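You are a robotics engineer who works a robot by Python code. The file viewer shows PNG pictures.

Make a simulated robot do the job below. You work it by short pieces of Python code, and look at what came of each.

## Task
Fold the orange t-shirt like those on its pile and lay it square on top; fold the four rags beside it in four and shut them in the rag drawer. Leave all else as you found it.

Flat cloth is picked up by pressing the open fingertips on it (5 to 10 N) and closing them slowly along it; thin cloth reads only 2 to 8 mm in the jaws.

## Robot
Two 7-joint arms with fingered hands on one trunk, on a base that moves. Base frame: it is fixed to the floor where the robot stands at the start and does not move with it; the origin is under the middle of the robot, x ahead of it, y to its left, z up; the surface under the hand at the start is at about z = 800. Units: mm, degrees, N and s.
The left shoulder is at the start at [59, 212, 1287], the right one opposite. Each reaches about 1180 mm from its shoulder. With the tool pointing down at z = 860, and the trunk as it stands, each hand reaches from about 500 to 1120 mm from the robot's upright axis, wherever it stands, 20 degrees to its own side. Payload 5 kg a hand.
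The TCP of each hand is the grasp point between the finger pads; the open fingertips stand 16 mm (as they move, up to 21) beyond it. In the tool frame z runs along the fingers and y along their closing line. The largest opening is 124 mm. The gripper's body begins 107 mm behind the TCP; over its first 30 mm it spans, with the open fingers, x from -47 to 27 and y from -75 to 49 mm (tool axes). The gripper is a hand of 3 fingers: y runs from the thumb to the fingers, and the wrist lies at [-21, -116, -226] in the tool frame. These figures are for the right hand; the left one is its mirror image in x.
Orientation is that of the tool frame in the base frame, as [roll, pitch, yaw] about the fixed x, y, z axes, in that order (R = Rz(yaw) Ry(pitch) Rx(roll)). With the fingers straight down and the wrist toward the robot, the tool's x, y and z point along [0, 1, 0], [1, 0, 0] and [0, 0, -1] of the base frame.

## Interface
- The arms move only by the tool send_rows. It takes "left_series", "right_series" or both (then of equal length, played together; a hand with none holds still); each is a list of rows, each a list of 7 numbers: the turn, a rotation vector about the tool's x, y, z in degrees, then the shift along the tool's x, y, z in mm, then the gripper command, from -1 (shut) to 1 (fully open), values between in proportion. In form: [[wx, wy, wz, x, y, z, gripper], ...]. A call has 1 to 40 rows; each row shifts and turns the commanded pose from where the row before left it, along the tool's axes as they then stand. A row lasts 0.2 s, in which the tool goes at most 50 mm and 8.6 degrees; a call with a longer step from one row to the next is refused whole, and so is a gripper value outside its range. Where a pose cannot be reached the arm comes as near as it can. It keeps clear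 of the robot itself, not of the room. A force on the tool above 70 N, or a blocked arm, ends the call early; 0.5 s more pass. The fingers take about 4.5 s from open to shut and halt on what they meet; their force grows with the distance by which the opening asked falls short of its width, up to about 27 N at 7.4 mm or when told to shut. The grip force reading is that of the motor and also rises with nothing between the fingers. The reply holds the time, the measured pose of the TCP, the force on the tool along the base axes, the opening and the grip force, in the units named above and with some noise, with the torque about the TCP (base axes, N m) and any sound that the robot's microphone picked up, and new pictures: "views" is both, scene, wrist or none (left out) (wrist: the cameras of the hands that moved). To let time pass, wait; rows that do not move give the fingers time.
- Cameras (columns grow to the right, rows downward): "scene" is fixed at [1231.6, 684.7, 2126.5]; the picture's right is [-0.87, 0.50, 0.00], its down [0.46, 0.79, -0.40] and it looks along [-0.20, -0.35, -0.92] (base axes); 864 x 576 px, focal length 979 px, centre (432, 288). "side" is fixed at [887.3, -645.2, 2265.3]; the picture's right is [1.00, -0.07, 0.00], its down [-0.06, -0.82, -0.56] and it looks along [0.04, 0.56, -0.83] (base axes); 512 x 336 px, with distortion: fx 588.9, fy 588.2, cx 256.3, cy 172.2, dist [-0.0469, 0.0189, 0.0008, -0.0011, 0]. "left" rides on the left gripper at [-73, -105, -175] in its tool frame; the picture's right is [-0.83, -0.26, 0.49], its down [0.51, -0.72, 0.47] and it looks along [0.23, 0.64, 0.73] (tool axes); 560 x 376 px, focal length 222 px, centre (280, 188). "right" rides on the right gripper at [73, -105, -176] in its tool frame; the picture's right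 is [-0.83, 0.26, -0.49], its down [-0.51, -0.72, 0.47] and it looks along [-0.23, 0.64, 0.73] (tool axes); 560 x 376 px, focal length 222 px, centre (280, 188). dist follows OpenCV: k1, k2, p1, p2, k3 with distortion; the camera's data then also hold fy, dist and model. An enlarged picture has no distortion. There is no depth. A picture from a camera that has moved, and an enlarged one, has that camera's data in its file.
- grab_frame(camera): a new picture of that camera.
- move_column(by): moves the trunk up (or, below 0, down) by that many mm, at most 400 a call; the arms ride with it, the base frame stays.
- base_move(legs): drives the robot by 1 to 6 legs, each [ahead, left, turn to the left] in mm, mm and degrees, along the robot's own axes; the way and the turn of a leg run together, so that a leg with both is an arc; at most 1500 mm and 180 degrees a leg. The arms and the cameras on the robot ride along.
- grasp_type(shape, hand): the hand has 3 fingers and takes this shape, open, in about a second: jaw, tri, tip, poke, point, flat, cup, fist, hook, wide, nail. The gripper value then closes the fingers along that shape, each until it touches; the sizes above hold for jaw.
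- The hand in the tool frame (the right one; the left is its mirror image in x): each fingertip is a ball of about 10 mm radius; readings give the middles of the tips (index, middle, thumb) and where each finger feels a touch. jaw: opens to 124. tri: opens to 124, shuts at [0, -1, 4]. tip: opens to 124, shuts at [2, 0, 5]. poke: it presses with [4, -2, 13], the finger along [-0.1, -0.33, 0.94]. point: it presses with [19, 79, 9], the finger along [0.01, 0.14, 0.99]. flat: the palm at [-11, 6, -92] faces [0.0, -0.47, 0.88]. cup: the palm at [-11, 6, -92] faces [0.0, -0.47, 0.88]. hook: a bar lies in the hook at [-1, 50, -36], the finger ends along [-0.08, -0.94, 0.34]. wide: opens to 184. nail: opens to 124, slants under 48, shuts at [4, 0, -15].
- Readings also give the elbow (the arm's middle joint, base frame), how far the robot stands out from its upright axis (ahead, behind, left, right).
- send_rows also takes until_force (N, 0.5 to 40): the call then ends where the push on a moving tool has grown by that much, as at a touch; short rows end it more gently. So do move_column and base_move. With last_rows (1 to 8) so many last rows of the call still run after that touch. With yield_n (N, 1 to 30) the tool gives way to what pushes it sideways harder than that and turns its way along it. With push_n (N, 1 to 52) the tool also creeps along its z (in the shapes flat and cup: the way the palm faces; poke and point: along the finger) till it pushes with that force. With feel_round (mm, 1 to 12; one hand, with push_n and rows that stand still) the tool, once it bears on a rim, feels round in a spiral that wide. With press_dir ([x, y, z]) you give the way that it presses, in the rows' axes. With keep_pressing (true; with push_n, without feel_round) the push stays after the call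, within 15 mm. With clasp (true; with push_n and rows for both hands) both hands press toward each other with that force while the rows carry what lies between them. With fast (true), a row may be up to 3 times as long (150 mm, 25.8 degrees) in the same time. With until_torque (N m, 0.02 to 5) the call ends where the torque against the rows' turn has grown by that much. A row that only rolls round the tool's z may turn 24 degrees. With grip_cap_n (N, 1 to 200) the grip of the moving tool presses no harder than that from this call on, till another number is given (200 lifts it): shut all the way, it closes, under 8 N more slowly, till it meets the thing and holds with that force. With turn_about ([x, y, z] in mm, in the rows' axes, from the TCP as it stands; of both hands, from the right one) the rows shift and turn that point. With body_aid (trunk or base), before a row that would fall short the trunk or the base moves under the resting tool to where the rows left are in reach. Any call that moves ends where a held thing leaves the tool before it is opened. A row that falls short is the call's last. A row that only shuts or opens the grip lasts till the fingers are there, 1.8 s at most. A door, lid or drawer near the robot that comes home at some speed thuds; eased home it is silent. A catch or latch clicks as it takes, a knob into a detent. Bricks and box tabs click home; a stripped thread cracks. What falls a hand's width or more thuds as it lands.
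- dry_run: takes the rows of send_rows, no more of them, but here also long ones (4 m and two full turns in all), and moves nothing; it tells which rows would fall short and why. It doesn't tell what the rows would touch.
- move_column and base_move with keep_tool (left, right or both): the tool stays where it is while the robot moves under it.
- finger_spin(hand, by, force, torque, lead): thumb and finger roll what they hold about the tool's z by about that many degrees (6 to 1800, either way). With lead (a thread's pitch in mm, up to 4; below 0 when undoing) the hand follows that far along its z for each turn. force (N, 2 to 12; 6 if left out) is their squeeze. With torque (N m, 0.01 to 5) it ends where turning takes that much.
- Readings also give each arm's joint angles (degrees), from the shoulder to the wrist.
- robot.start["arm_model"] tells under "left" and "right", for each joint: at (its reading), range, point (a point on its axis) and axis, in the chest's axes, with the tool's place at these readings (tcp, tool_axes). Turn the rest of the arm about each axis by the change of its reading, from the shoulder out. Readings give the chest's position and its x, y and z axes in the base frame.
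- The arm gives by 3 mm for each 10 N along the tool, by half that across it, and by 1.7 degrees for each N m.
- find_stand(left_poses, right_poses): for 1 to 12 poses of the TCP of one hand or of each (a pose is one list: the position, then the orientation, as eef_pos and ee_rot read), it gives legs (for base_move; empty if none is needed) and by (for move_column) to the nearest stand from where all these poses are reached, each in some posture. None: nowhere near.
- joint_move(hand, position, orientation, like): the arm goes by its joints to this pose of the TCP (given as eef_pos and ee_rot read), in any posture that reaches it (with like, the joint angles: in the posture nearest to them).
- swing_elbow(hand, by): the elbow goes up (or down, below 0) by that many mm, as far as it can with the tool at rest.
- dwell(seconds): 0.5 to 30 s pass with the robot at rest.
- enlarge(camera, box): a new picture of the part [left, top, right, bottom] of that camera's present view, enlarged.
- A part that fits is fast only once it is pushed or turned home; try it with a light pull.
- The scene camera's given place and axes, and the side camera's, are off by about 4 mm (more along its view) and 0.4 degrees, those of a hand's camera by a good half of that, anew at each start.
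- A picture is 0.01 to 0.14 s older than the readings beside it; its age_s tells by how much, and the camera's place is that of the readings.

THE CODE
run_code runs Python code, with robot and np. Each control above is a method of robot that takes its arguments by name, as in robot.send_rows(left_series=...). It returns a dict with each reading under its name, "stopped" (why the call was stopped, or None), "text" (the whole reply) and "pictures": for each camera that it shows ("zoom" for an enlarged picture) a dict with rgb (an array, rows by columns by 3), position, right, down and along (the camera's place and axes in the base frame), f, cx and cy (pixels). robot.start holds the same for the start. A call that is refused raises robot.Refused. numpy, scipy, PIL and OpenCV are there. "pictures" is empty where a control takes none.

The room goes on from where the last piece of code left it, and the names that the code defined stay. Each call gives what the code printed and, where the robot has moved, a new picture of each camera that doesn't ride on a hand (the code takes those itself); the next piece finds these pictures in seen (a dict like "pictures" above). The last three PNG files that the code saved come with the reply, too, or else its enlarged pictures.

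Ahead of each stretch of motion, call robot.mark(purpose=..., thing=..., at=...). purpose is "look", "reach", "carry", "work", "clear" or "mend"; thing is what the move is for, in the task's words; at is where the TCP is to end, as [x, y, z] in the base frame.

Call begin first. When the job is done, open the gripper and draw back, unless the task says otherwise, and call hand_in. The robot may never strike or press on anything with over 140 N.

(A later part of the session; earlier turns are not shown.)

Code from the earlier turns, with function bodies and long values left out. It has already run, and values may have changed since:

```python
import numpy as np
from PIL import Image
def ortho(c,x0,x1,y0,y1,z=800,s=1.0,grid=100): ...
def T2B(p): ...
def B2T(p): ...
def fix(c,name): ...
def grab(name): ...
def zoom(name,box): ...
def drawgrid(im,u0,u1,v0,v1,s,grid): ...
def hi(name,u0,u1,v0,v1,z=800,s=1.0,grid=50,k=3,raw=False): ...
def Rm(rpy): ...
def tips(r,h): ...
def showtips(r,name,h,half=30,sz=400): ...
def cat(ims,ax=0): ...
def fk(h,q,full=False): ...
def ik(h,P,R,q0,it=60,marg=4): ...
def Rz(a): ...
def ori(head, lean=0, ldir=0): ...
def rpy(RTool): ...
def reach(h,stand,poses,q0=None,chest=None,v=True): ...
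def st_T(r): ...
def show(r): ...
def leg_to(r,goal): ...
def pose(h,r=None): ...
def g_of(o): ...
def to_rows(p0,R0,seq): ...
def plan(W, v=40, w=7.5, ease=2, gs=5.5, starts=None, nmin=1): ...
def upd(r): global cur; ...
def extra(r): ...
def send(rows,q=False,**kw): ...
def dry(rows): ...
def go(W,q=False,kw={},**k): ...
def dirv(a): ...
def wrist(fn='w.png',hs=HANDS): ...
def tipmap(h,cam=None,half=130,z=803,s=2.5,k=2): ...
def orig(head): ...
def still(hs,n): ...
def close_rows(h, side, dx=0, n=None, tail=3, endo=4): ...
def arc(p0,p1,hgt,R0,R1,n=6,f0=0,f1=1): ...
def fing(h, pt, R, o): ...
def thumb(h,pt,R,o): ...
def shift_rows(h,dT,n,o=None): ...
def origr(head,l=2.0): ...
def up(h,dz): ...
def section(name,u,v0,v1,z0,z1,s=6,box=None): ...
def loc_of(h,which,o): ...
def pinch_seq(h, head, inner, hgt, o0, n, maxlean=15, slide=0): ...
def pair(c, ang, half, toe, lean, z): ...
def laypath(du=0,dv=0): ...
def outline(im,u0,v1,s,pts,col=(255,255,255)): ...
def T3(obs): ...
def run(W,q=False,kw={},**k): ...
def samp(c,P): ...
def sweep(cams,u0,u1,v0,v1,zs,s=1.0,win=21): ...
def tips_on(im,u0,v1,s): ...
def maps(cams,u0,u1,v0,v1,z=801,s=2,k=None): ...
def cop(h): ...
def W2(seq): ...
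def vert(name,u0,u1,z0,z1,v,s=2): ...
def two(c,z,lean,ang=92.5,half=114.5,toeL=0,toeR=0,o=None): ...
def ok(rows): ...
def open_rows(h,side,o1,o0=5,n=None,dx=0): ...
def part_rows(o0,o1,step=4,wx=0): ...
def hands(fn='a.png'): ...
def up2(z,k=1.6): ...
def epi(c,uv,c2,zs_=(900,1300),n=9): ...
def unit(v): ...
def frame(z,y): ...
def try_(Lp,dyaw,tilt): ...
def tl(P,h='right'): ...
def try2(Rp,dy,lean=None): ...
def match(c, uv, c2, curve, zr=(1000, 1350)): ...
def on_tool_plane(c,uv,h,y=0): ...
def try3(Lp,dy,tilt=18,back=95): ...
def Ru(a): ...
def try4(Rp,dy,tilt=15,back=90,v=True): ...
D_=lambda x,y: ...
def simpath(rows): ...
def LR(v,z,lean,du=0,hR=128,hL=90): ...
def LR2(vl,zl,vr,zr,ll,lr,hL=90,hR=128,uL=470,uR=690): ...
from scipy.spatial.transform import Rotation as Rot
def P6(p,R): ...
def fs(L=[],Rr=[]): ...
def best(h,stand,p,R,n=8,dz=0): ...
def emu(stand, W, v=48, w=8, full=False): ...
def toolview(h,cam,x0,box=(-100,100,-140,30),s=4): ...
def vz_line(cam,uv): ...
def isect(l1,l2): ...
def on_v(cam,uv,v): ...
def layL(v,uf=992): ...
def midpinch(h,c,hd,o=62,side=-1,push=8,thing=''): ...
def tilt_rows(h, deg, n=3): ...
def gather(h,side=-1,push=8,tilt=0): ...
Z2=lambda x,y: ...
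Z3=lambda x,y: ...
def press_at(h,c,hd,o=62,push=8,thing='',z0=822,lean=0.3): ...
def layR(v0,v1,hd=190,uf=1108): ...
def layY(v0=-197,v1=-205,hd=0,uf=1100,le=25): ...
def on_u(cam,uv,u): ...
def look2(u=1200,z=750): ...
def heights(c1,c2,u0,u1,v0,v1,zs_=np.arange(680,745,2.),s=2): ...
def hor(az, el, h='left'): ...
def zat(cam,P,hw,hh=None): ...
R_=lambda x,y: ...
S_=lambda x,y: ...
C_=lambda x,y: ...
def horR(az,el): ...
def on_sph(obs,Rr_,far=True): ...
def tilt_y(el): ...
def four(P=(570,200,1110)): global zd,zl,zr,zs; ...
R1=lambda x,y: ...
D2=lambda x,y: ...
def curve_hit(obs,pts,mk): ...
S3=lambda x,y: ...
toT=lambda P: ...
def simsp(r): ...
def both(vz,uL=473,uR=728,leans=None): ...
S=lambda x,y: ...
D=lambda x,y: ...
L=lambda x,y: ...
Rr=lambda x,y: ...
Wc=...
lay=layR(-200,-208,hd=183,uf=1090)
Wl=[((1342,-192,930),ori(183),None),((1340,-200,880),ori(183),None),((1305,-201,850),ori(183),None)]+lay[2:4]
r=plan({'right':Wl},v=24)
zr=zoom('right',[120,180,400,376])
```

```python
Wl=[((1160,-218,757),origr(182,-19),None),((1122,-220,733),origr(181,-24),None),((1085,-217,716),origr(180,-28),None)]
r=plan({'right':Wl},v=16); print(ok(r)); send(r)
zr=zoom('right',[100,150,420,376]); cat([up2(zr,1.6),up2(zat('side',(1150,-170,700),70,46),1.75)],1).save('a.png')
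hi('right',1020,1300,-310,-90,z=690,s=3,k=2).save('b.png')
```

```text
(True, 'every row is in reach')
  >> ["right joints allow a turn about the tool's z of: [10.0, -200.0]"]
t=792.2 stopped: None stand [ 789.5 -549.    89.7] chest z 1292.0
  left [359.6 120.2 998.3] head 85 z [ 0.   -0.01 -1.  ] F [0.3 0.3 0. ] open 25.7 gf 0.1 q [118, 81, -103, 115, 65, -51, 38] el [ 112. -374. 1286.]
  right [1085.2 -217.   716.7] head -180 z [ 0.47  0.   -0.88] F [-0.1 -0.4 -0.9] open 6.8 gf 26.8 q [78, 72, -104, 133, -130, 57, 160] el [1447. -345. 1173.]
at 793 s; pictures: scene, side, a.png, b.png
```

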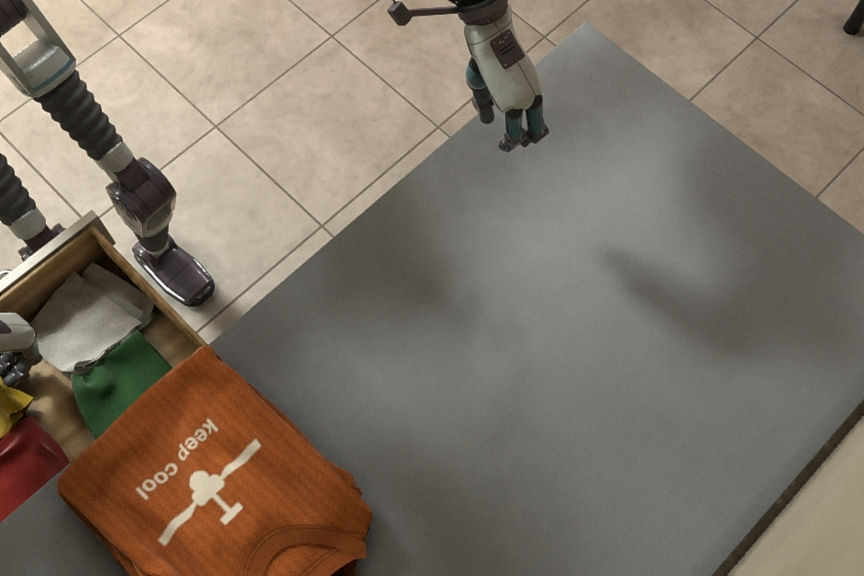

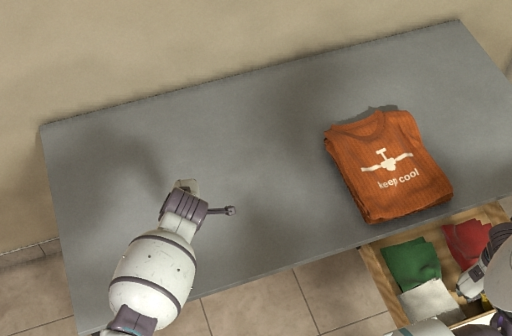

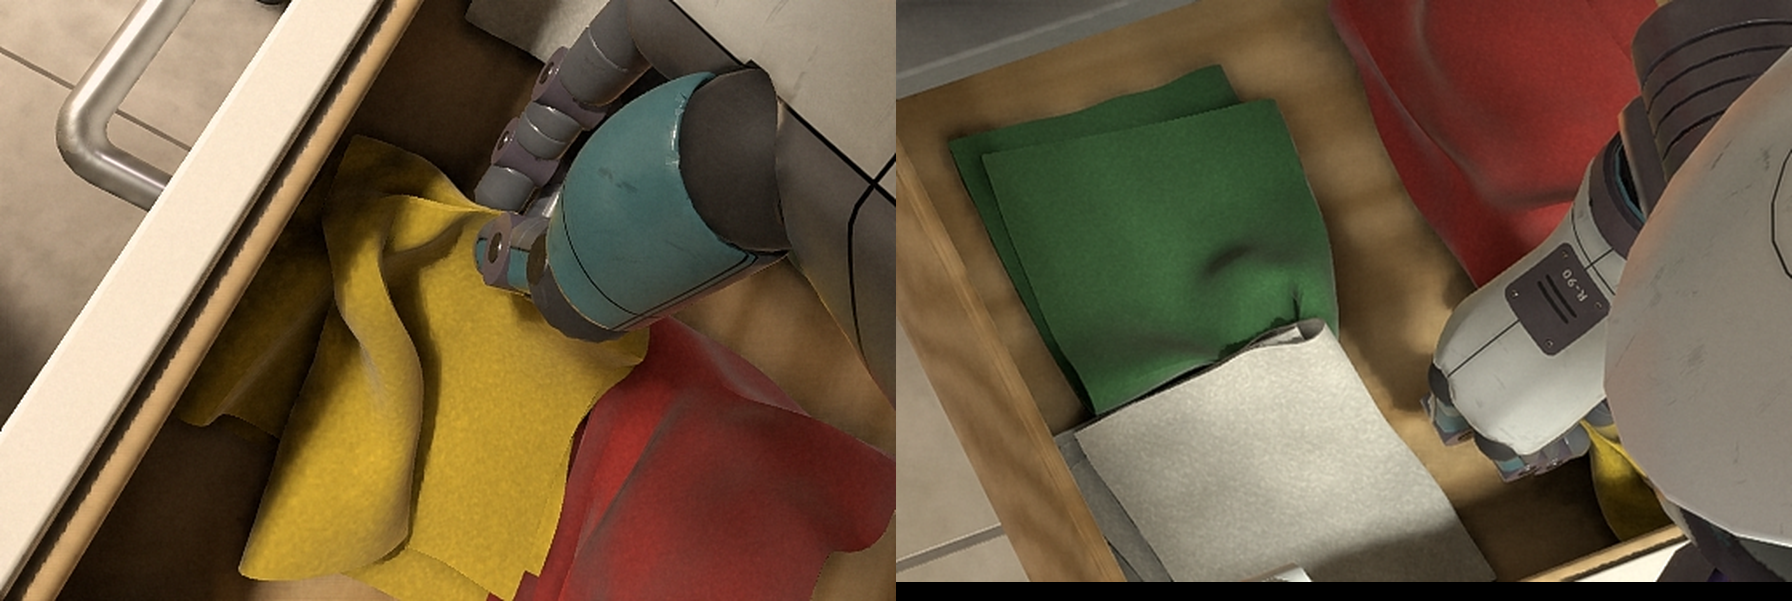

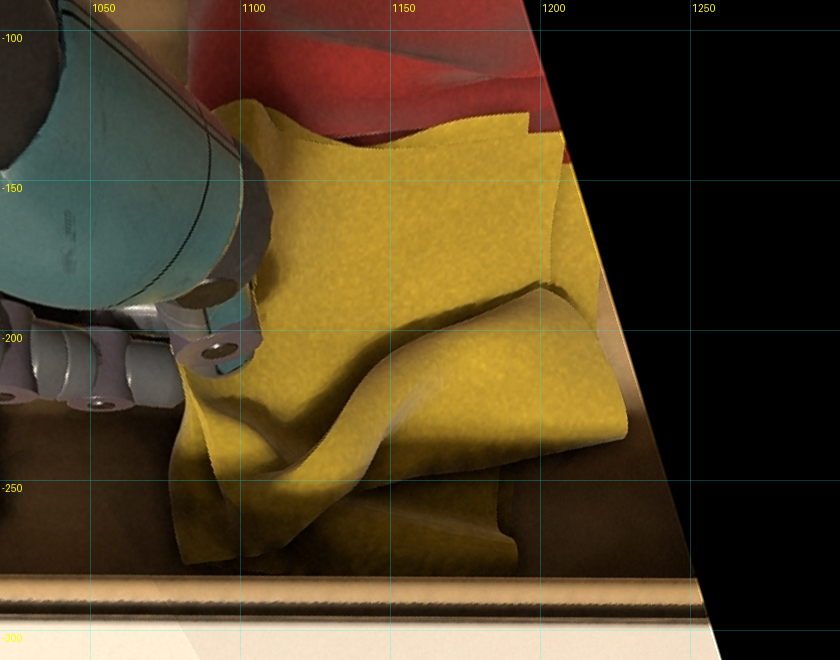

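```python
robot.mark(purpose='clear',thing='yellow rag',at=list(T2B(np.array([1085,-205,790.])).round()))
Wl=[((1085,-217,719),None,22),((1068,-217,719),None,26),((1050,-217,728),None,28),((1075,-205,790),origr(182,-16),22)]
r=plan({'right':Wl},v=12); print(ok(r)); send(r)
zr=zoom('right',[100,150,420,376]); cat([up2(zr,1.6),up2(zat('side',(1150,-170,700),70,46),1.75)],1).save('a.png')
hi('right',1020,1300,-310,-90,z=690,s=3,k=2).save('b.png')
```

```text
(True, 'every row is in reach')
  >> ["right joints allow a turn about the tool's z of: [20.0, -220.0]"]
t=797.8 stopped: None stand [ 789.5 -549.    89.7] chest z 1292.0
  left [359.5 120.1 998.2] head 85 z [ 0.   -0.01 -1.  ] F [-0.1  0.3 -0.3] open 25.7 gf 0.1 q [118, 81, -103, 115, 65, -51, 38] el [ 112. -375. 1286.]
  right [1075.1 -205.1  789.4] head -178 z [ 0.28  0.01 -0.96] F [-0.4 -0.4 -0.8] open 21.1 gf 0.1 q [81, 80, -97, 136, -111, 51, 144] el [1468. -393. 1218.]
at 798 s; pictures: scene, side, a.png, b.png
```

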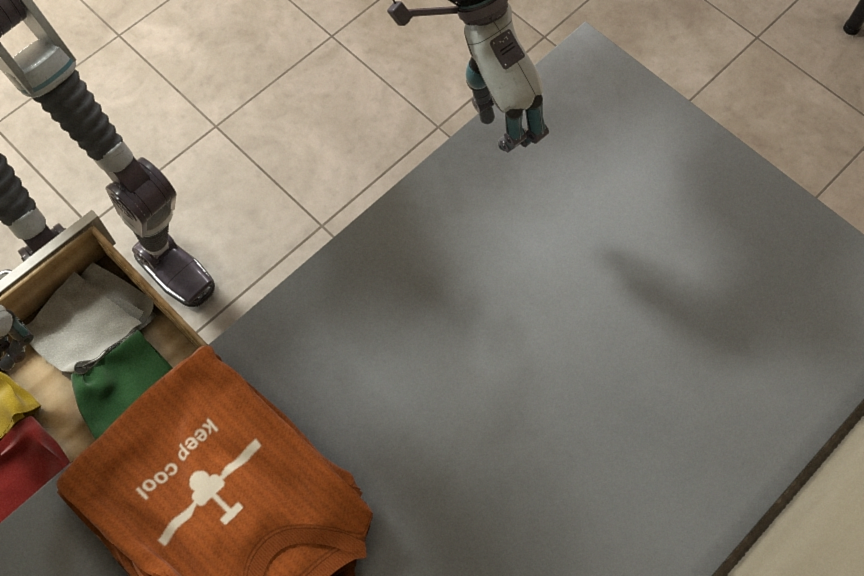

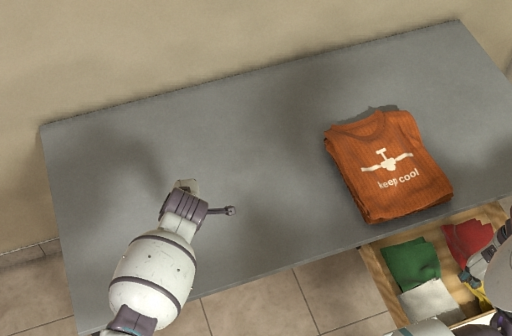

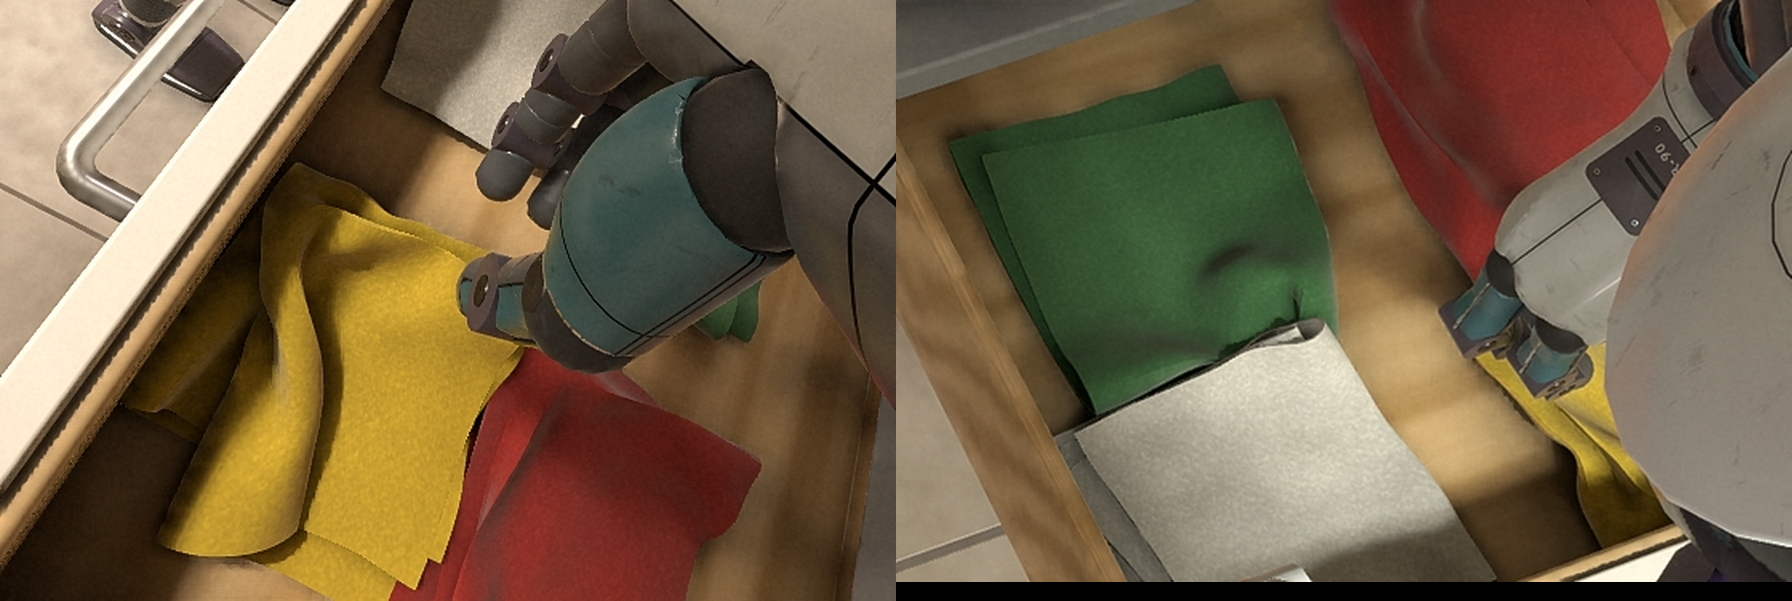

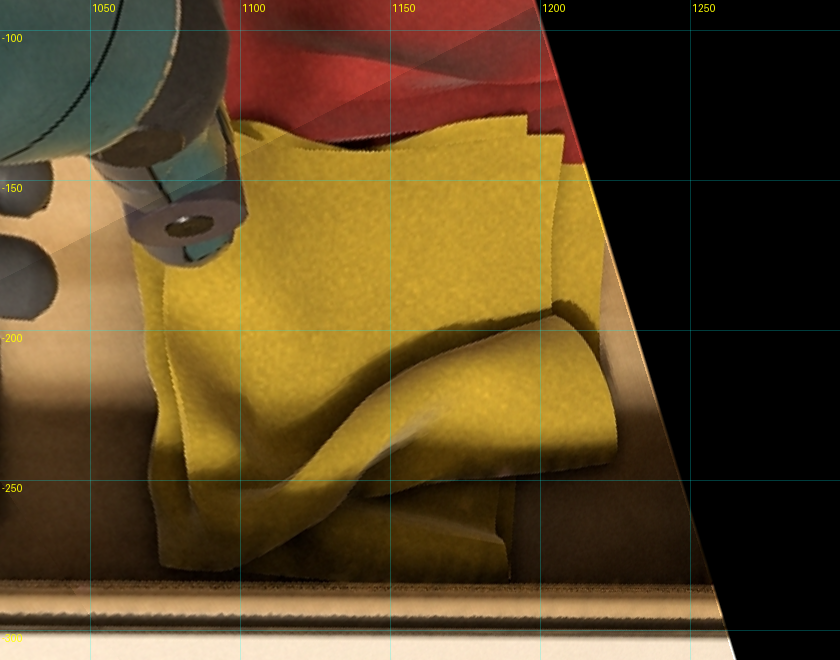

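```python
def rollv(R,a): return Rot.from_rotvec([-np.radians(a),0,0]).as_matrix()@R   # body leans toward +v
Rb=rollv(origr(184,-2),8); print(Rb[:,2].round(2))
robot.mark(purpose='work',thing='yellow rag',at=list(T2B(np.array([1172,-252,712.])).round()))
r=plan({'right':[((1145,-172,762),rollv(origr(184,-7),5),24),((1170,-168,722),Rb,26),((1172,-180,713),Rb,26),((1172,-215,712),Rb,26)]},v=16); print(ok(r)); send(r)
zr=zoom('right',[100,130,420,356]); up2(zr,1.8).save('a.png')
hi('right',1020,1300,-310,-90,z=690,s=3,k=2).save('b.png')
```

```text
[ 0.03 -0.14 -0.99]
(True, 'every row is in reach')
  >> ["right joints allow a turn about the tool's z of: [30.0, -210.0]"]
t=801.0 stopped: None stand [ 789.5 -548.9   89.7] chest z 1292.5
  left [359.5 120.1 998.2] head 85 z [ 0.   -0.01 -1.  ] F [-0.   0.3 -0.6] open 25.7 gf 0.0 q [118, 81, -103, 115, 65, -51, 38] el [ 113. -374. 1286.]
  right [1171.6 -215.8  711.4] head -176 z [ 0.03 -0.14 -0.99] F [-0.5 -0.5 -0.6] open 24.2 gf 0.0 q [76, 84, -100, 115, -68, 44, 96] el [1474. -424. 1227.]
at 801 s; pictures: scene, side, a.png, b.png
```

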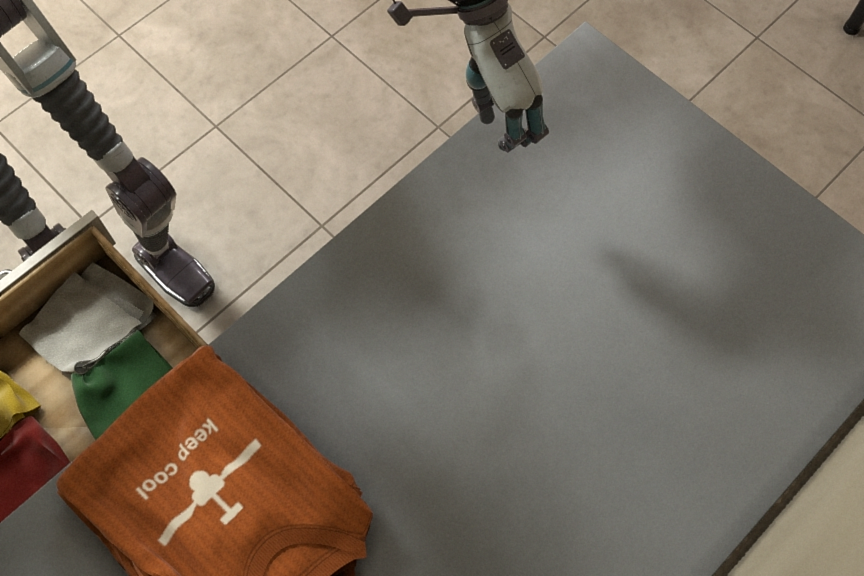

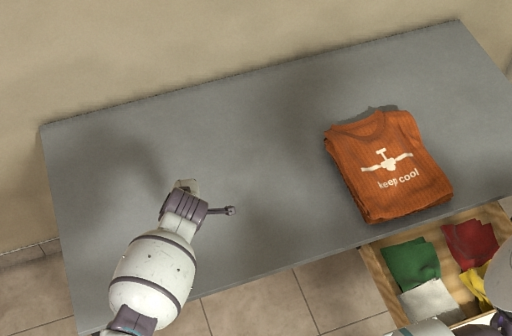

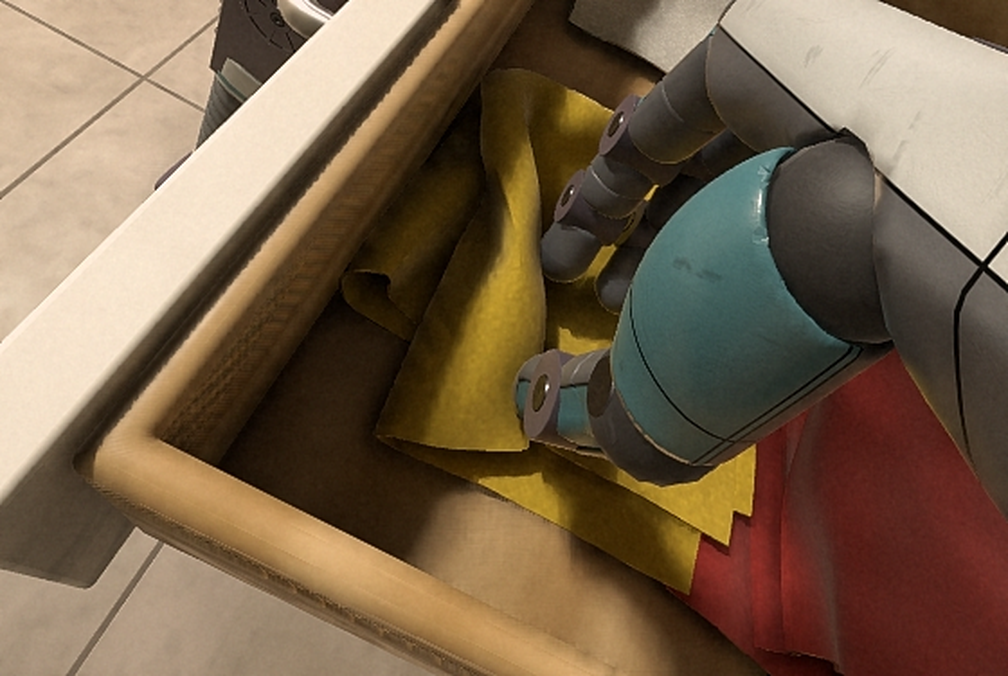

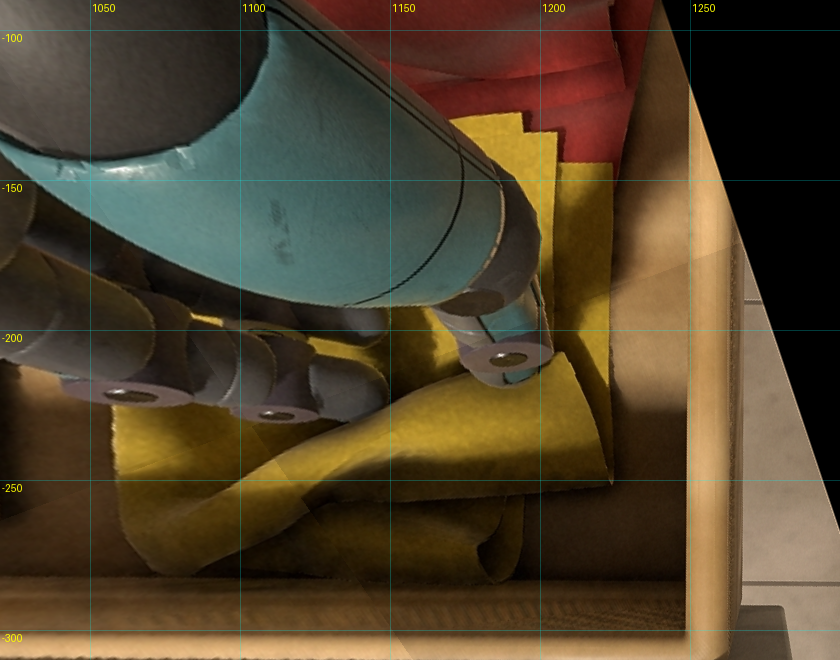

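```python
r=plan({'right':[((1174,-226,708),Rb,26),((1175,-243,707),Rb,26)]},v=8,ease=1); send(r,until_force=4)
zr=zoom('right',[130,150,370,320]); up2(zr,1.8).save('a.png')
hi('right',1020,1300,-310,-90,z=690,s=3,k=2).save('b.png')
```

```text
>> ["right joints allow a turn about the tool's z of: [30.0, -210.0]"]
t=802.6 stopped: None stand [ 789.5 -549.    89.7] chest z 1292.5
  left [359.5 120.1 998.3] head 85 z [ 0.   -0.01 -1.  ] F [ 0.3  0.2 -0.5] open 25.7 gf 0.1 q [118, 81, -103, 115, 65, -51, 38] el [ 113. -374. 1286.]
  right [1175.1 -243.2  707.2] head -176 z [ 0.03 -0.14 -0.99] F [-0.4 -0.5 -0.7] open 24.2 gf 0.0 q [74, 86, -101, 117, -69, 43, 94] el [1477. -437. 1234.]
at 803 s; pictures: scene, side, a.png, b.png
```

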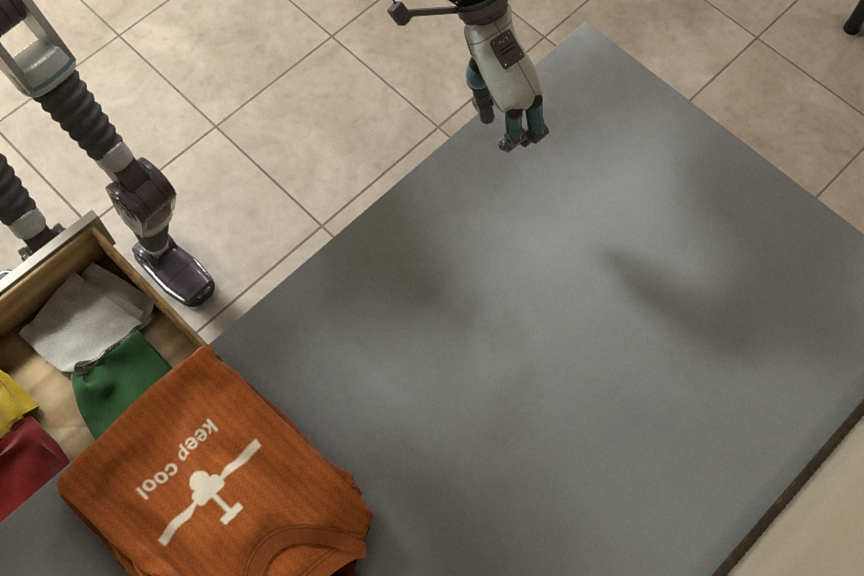

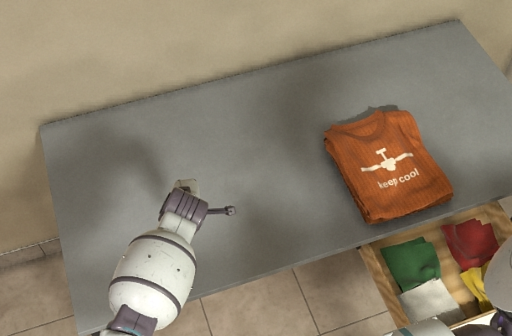

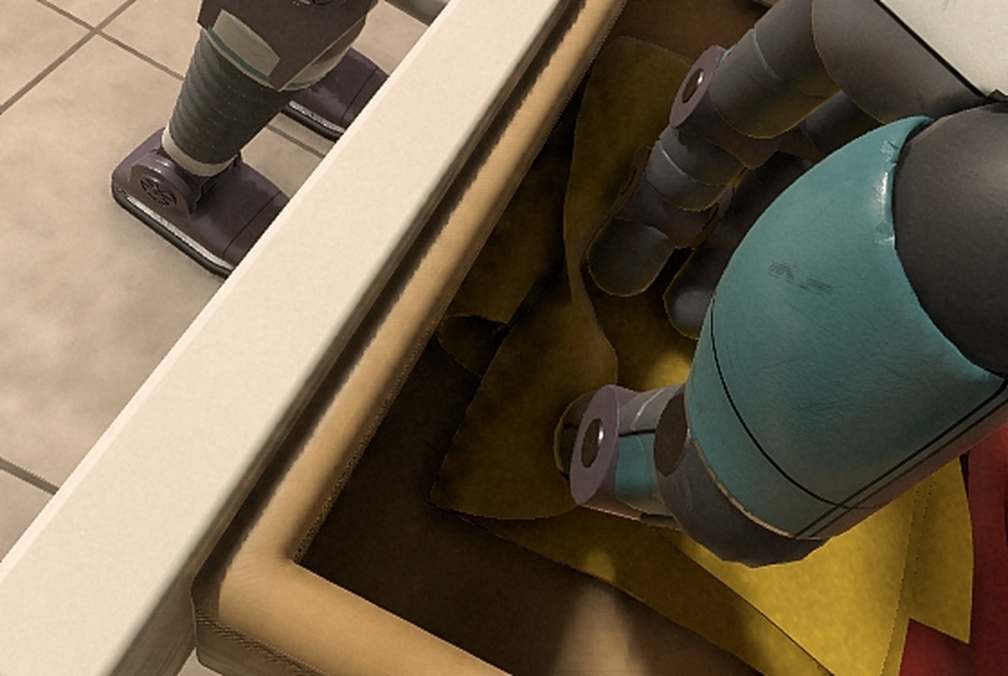

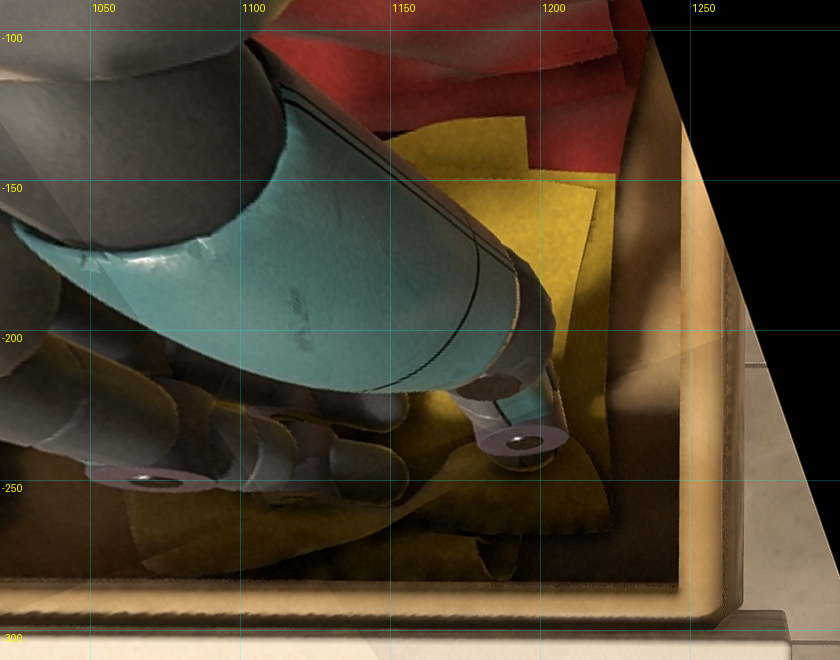

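```python
p,R=pose('right'); ti=np.array([8.9,21,5.4]); I0=p+R@ti; print(I0.round(1))
Rc=rollv(origr(182,-22),8)
def at_index(I,R,o): return np.array(I,float)-R@np.array([8.9,10+o/2-1,5.4])
r=plan({'right':[(at_index(I0+[0,0,3],Rc,24),Rc,26)]},v=8,w=5,ease=1); print(ok(r)); send(r)
def dk(z,g=0.6): return Image.fromarray((255*(np.asarray(z)/255.)**g).astype(np.uint8))
zr=zoom('right',[130,170,370,340]); dk(up2(zr,1.8)).save('a.png')
dk(hi('right',1020,1300,-310,-90,z=690,s=3,k=2)).save('b.png')
```

```text
[1155.  -254.4  702.7]
(True, 'every row is in reach')
  >> ["right joints allow a turn about the tool's z of: [20.0, -220.0]"]
t=804.1 stopped: None stand [ 789.5 -548.9   89.7] chest z 1292.5
  left [359.4 120.1 998.2] head 85 z [ 0.   -0.01 -1.  ] F [ 0.2  0.3 -0.5] open 25.7 gf 0.0 q [118, 81, -103, 115, 65, -51, 38] el [ 113. -374. 1286.]
  right [1173.1 -241.9  716.9] head -175 z [ 0.38 -0.12 -0.92] F [-0.4 -0.5 -1. ] open 24.2 gf 0.1 q [76, 82, -100, 126, -106, 51, 133] el [1473. -415. 1221.]
at 804 s; pictures: scene, side, a.png, b.png
```

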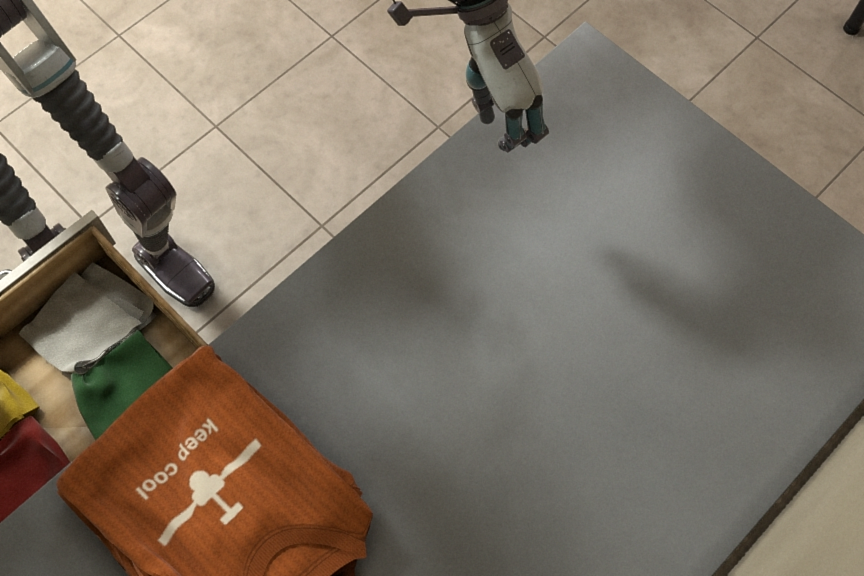

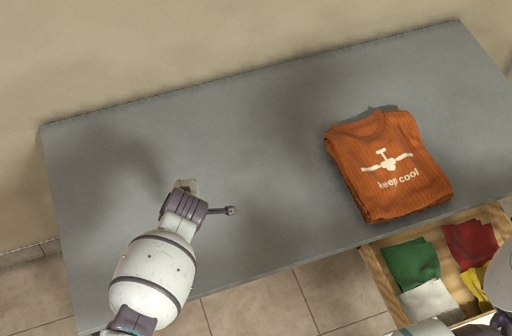

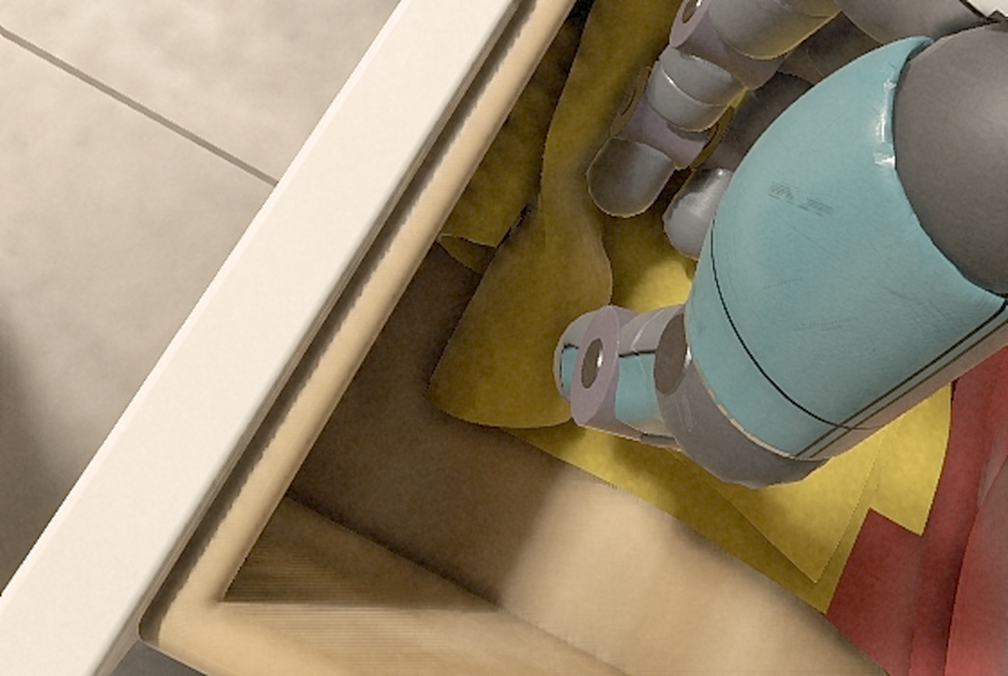

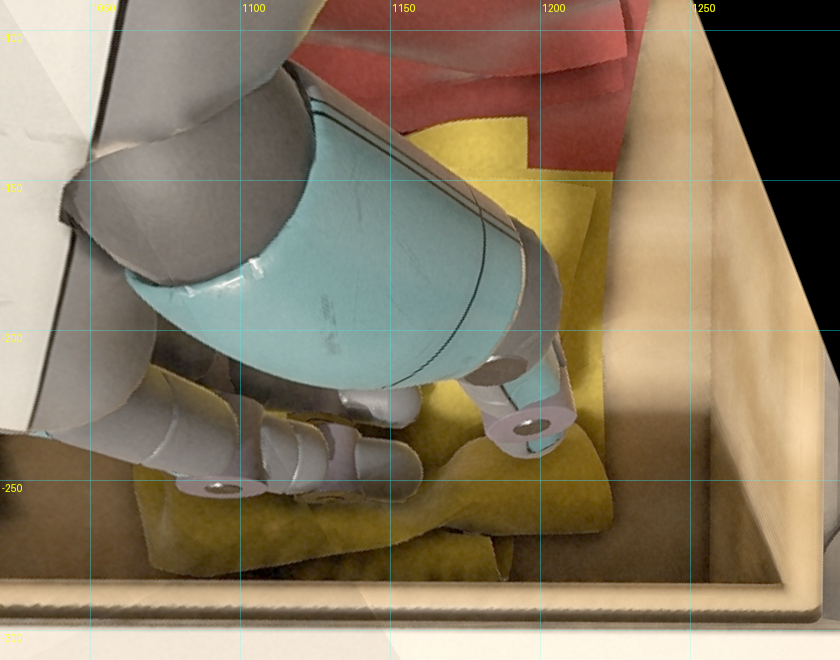

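```python
Rc2=rollv(origr(182,-29),8)
r=plan({'right':[(at_index((1172,-250,703),Rc2,24),Rc2,26),(at_index((1192,-253,703),Rc2,24),Rc2,26)]},v=7,w=5,ease=1); print(ok(r)); send(r,until_force=4)
zr=zoom('right',[130,170,370,340]); dk(up2(zr,1.8)).save('a.png')
dk(hi('right',1020,1300,-310,-90,z=690,s=3,k=2)).save('b.png')
```

```text
(True, 'every row is in reach')
  >> ["right joints allow a turn about the tool's z of: [20.0, -180.0]"]
t=806.0 stopped: None stand [ 789.5 -548.9   89.7] chest z 1292.5
  left [359.6 120.1 998.3] head 85 z [ 0.   -0.01 -1.  ] F [ 0.3  0.3 -0.4] open 25.7 gf 0.1 q [118, 81, -103, 115, 65, -51, 38] el [ 113. -374. 1286.]
  right [1207.4 -242.3  717. ] head -173 z [ 0.49 -0.11 -0.87] F [-0.5 -0.4 -0.7] open 24.2 gf 0.0 q [76, 83, -100, 126, -112, 56, 135] el [1473. -417. 1222.]
at 806 s; pictures: scene, side, a.png, b.png
```

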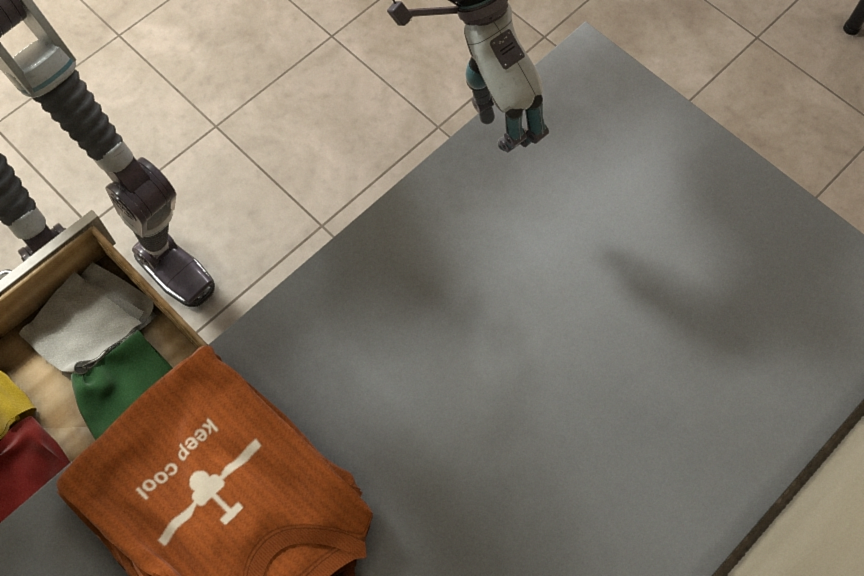

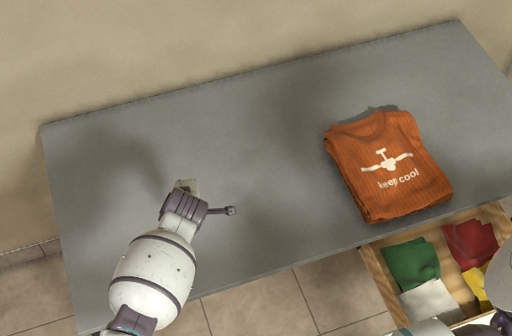

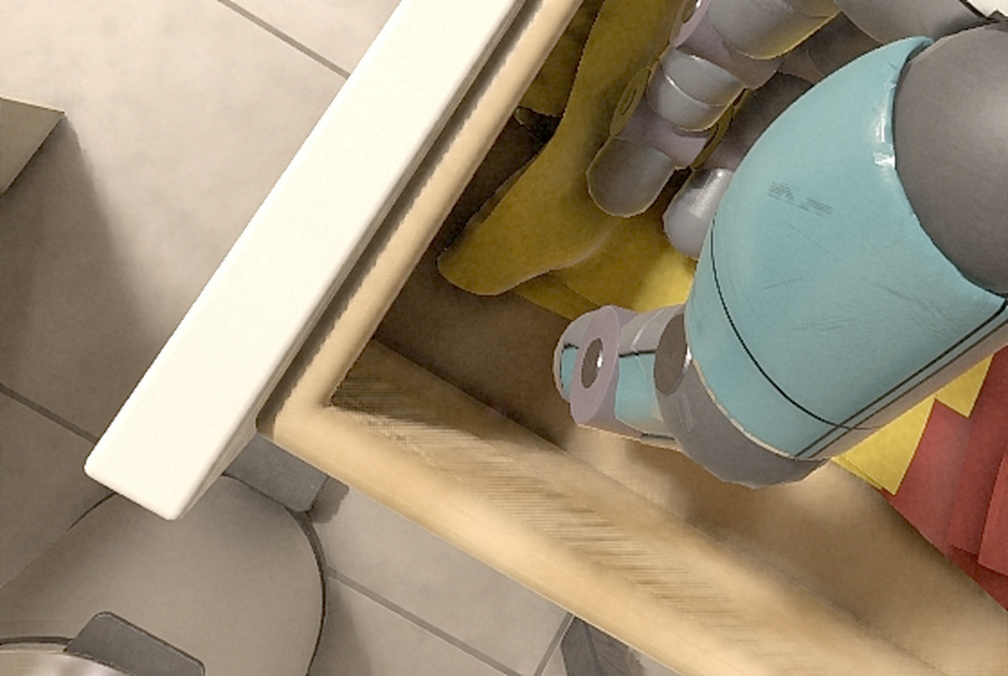

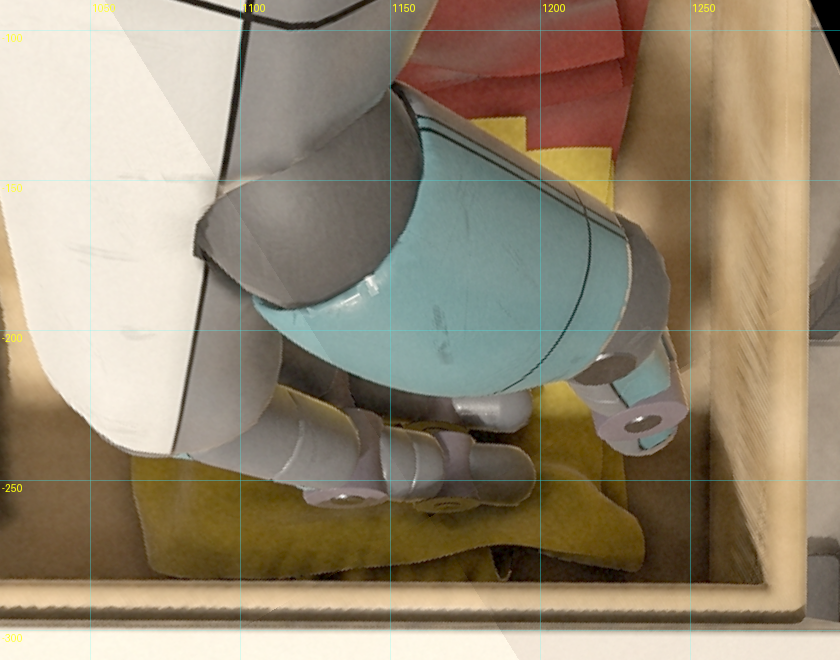

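```python
robot.mark(purpose='clear',thing='yellow rag',at=list(T2B(np.array([1150,-262,850.])).round()))
pe=at_index((1198,-258,704),Rc2,24)
r=plan({'right':[(pe,Rc2,26),(pe+[-2,1,22],Rc2,26),(pe+[-20,0,70],rollv(origr(183,-20),4),22),((1150,-262,850),origr(184,-8),16)]},v=14,w=6); print(ok(r)); send(r)
zr=zoom('right',[130,130,420,340]); dk(up2(zr,1.8),0.7).save('a.png')
dk(cat([hi('right',1000,1300,-310,-60,z=690,s=2.6,k=2),hi('side',1000,1300,-310,-60,z=690,s=2.6,k=5)],1),0.7).save('b.png')
```

```text
(True, 'every row is in reach')
  >> ["right joints allow a turn about the tool's z of: [30.0, -140.0]"]
t=809.2 stopped: None stand [ 789.5 -548.9   89.7] chest z 1291.0
  left [359.6 120.2 998.2] head 85 z [ 0.   -0.01 -1.  ] F [ 0.2  0.4 -0.3] open 25.7 gf 0.1 q [119, 81, -104, 115, 66, -51, 38] el [ 112. -374. 1286.]
  right [1149.3 -261.6  850.3] head -176 z [ 0.14  0.01 -0.99] F [-0.3 -0.4 -0.6] open 16.1 gf 0.1 q [84, 100, -98, 139, -86, 47, 113] el [1479. -534. 1302.]
at 809 s; pictures: scene, side, a.png, b.png
```

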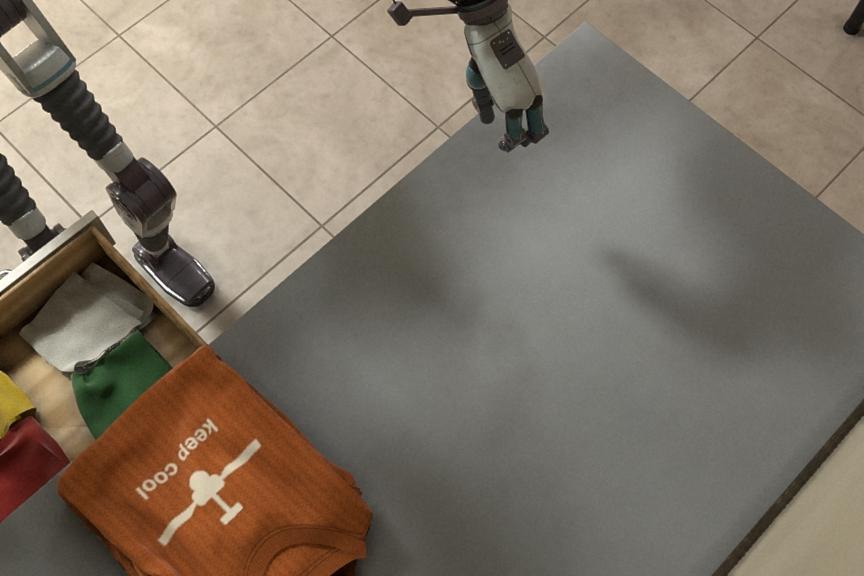

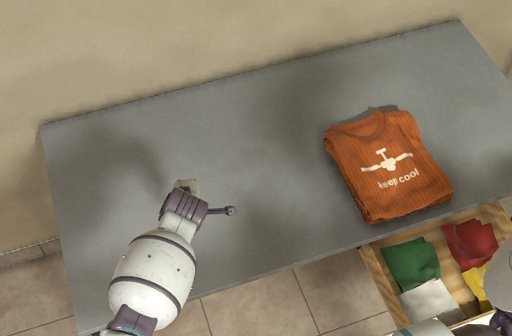

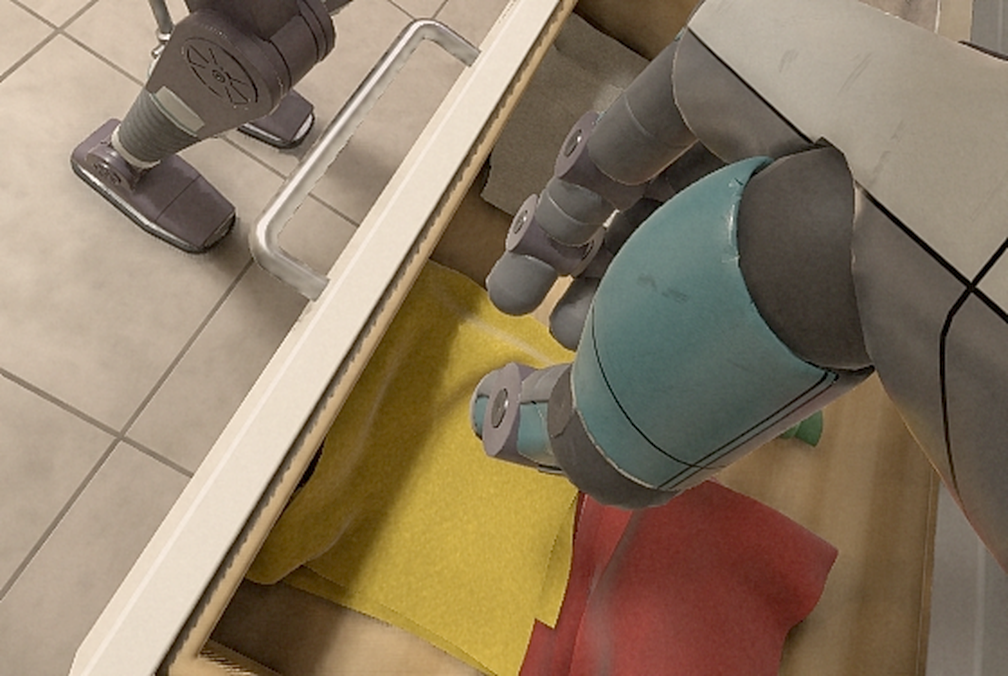

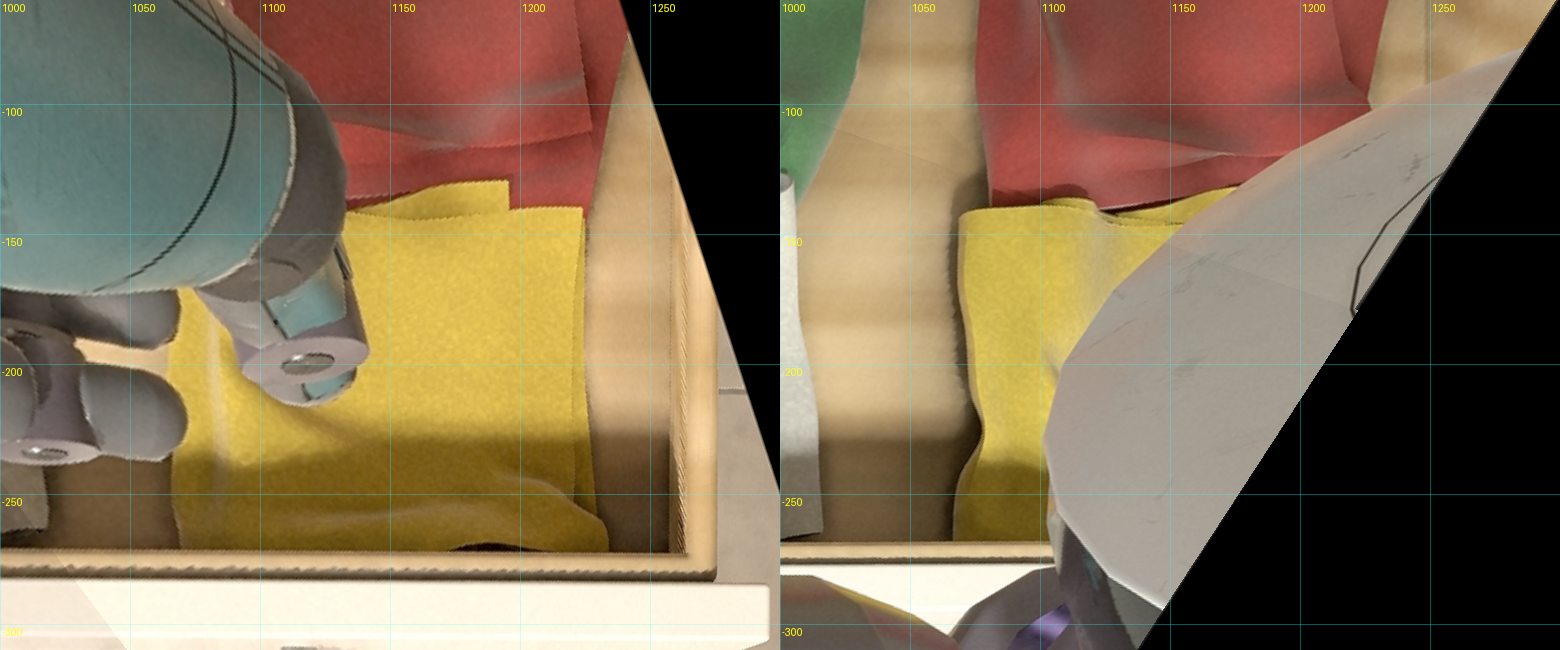

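```python
dk(maps(['side','scene'],800,1300,-330,50,z=688,s=1.8),0.8).save('a.png')
maps(['side','scene'],780,1160,-10,420,z=868,s=2).save('b.png')
hands('c.png')
```

```text
at 809 s; pictures: a.png, b.png, c.png
```

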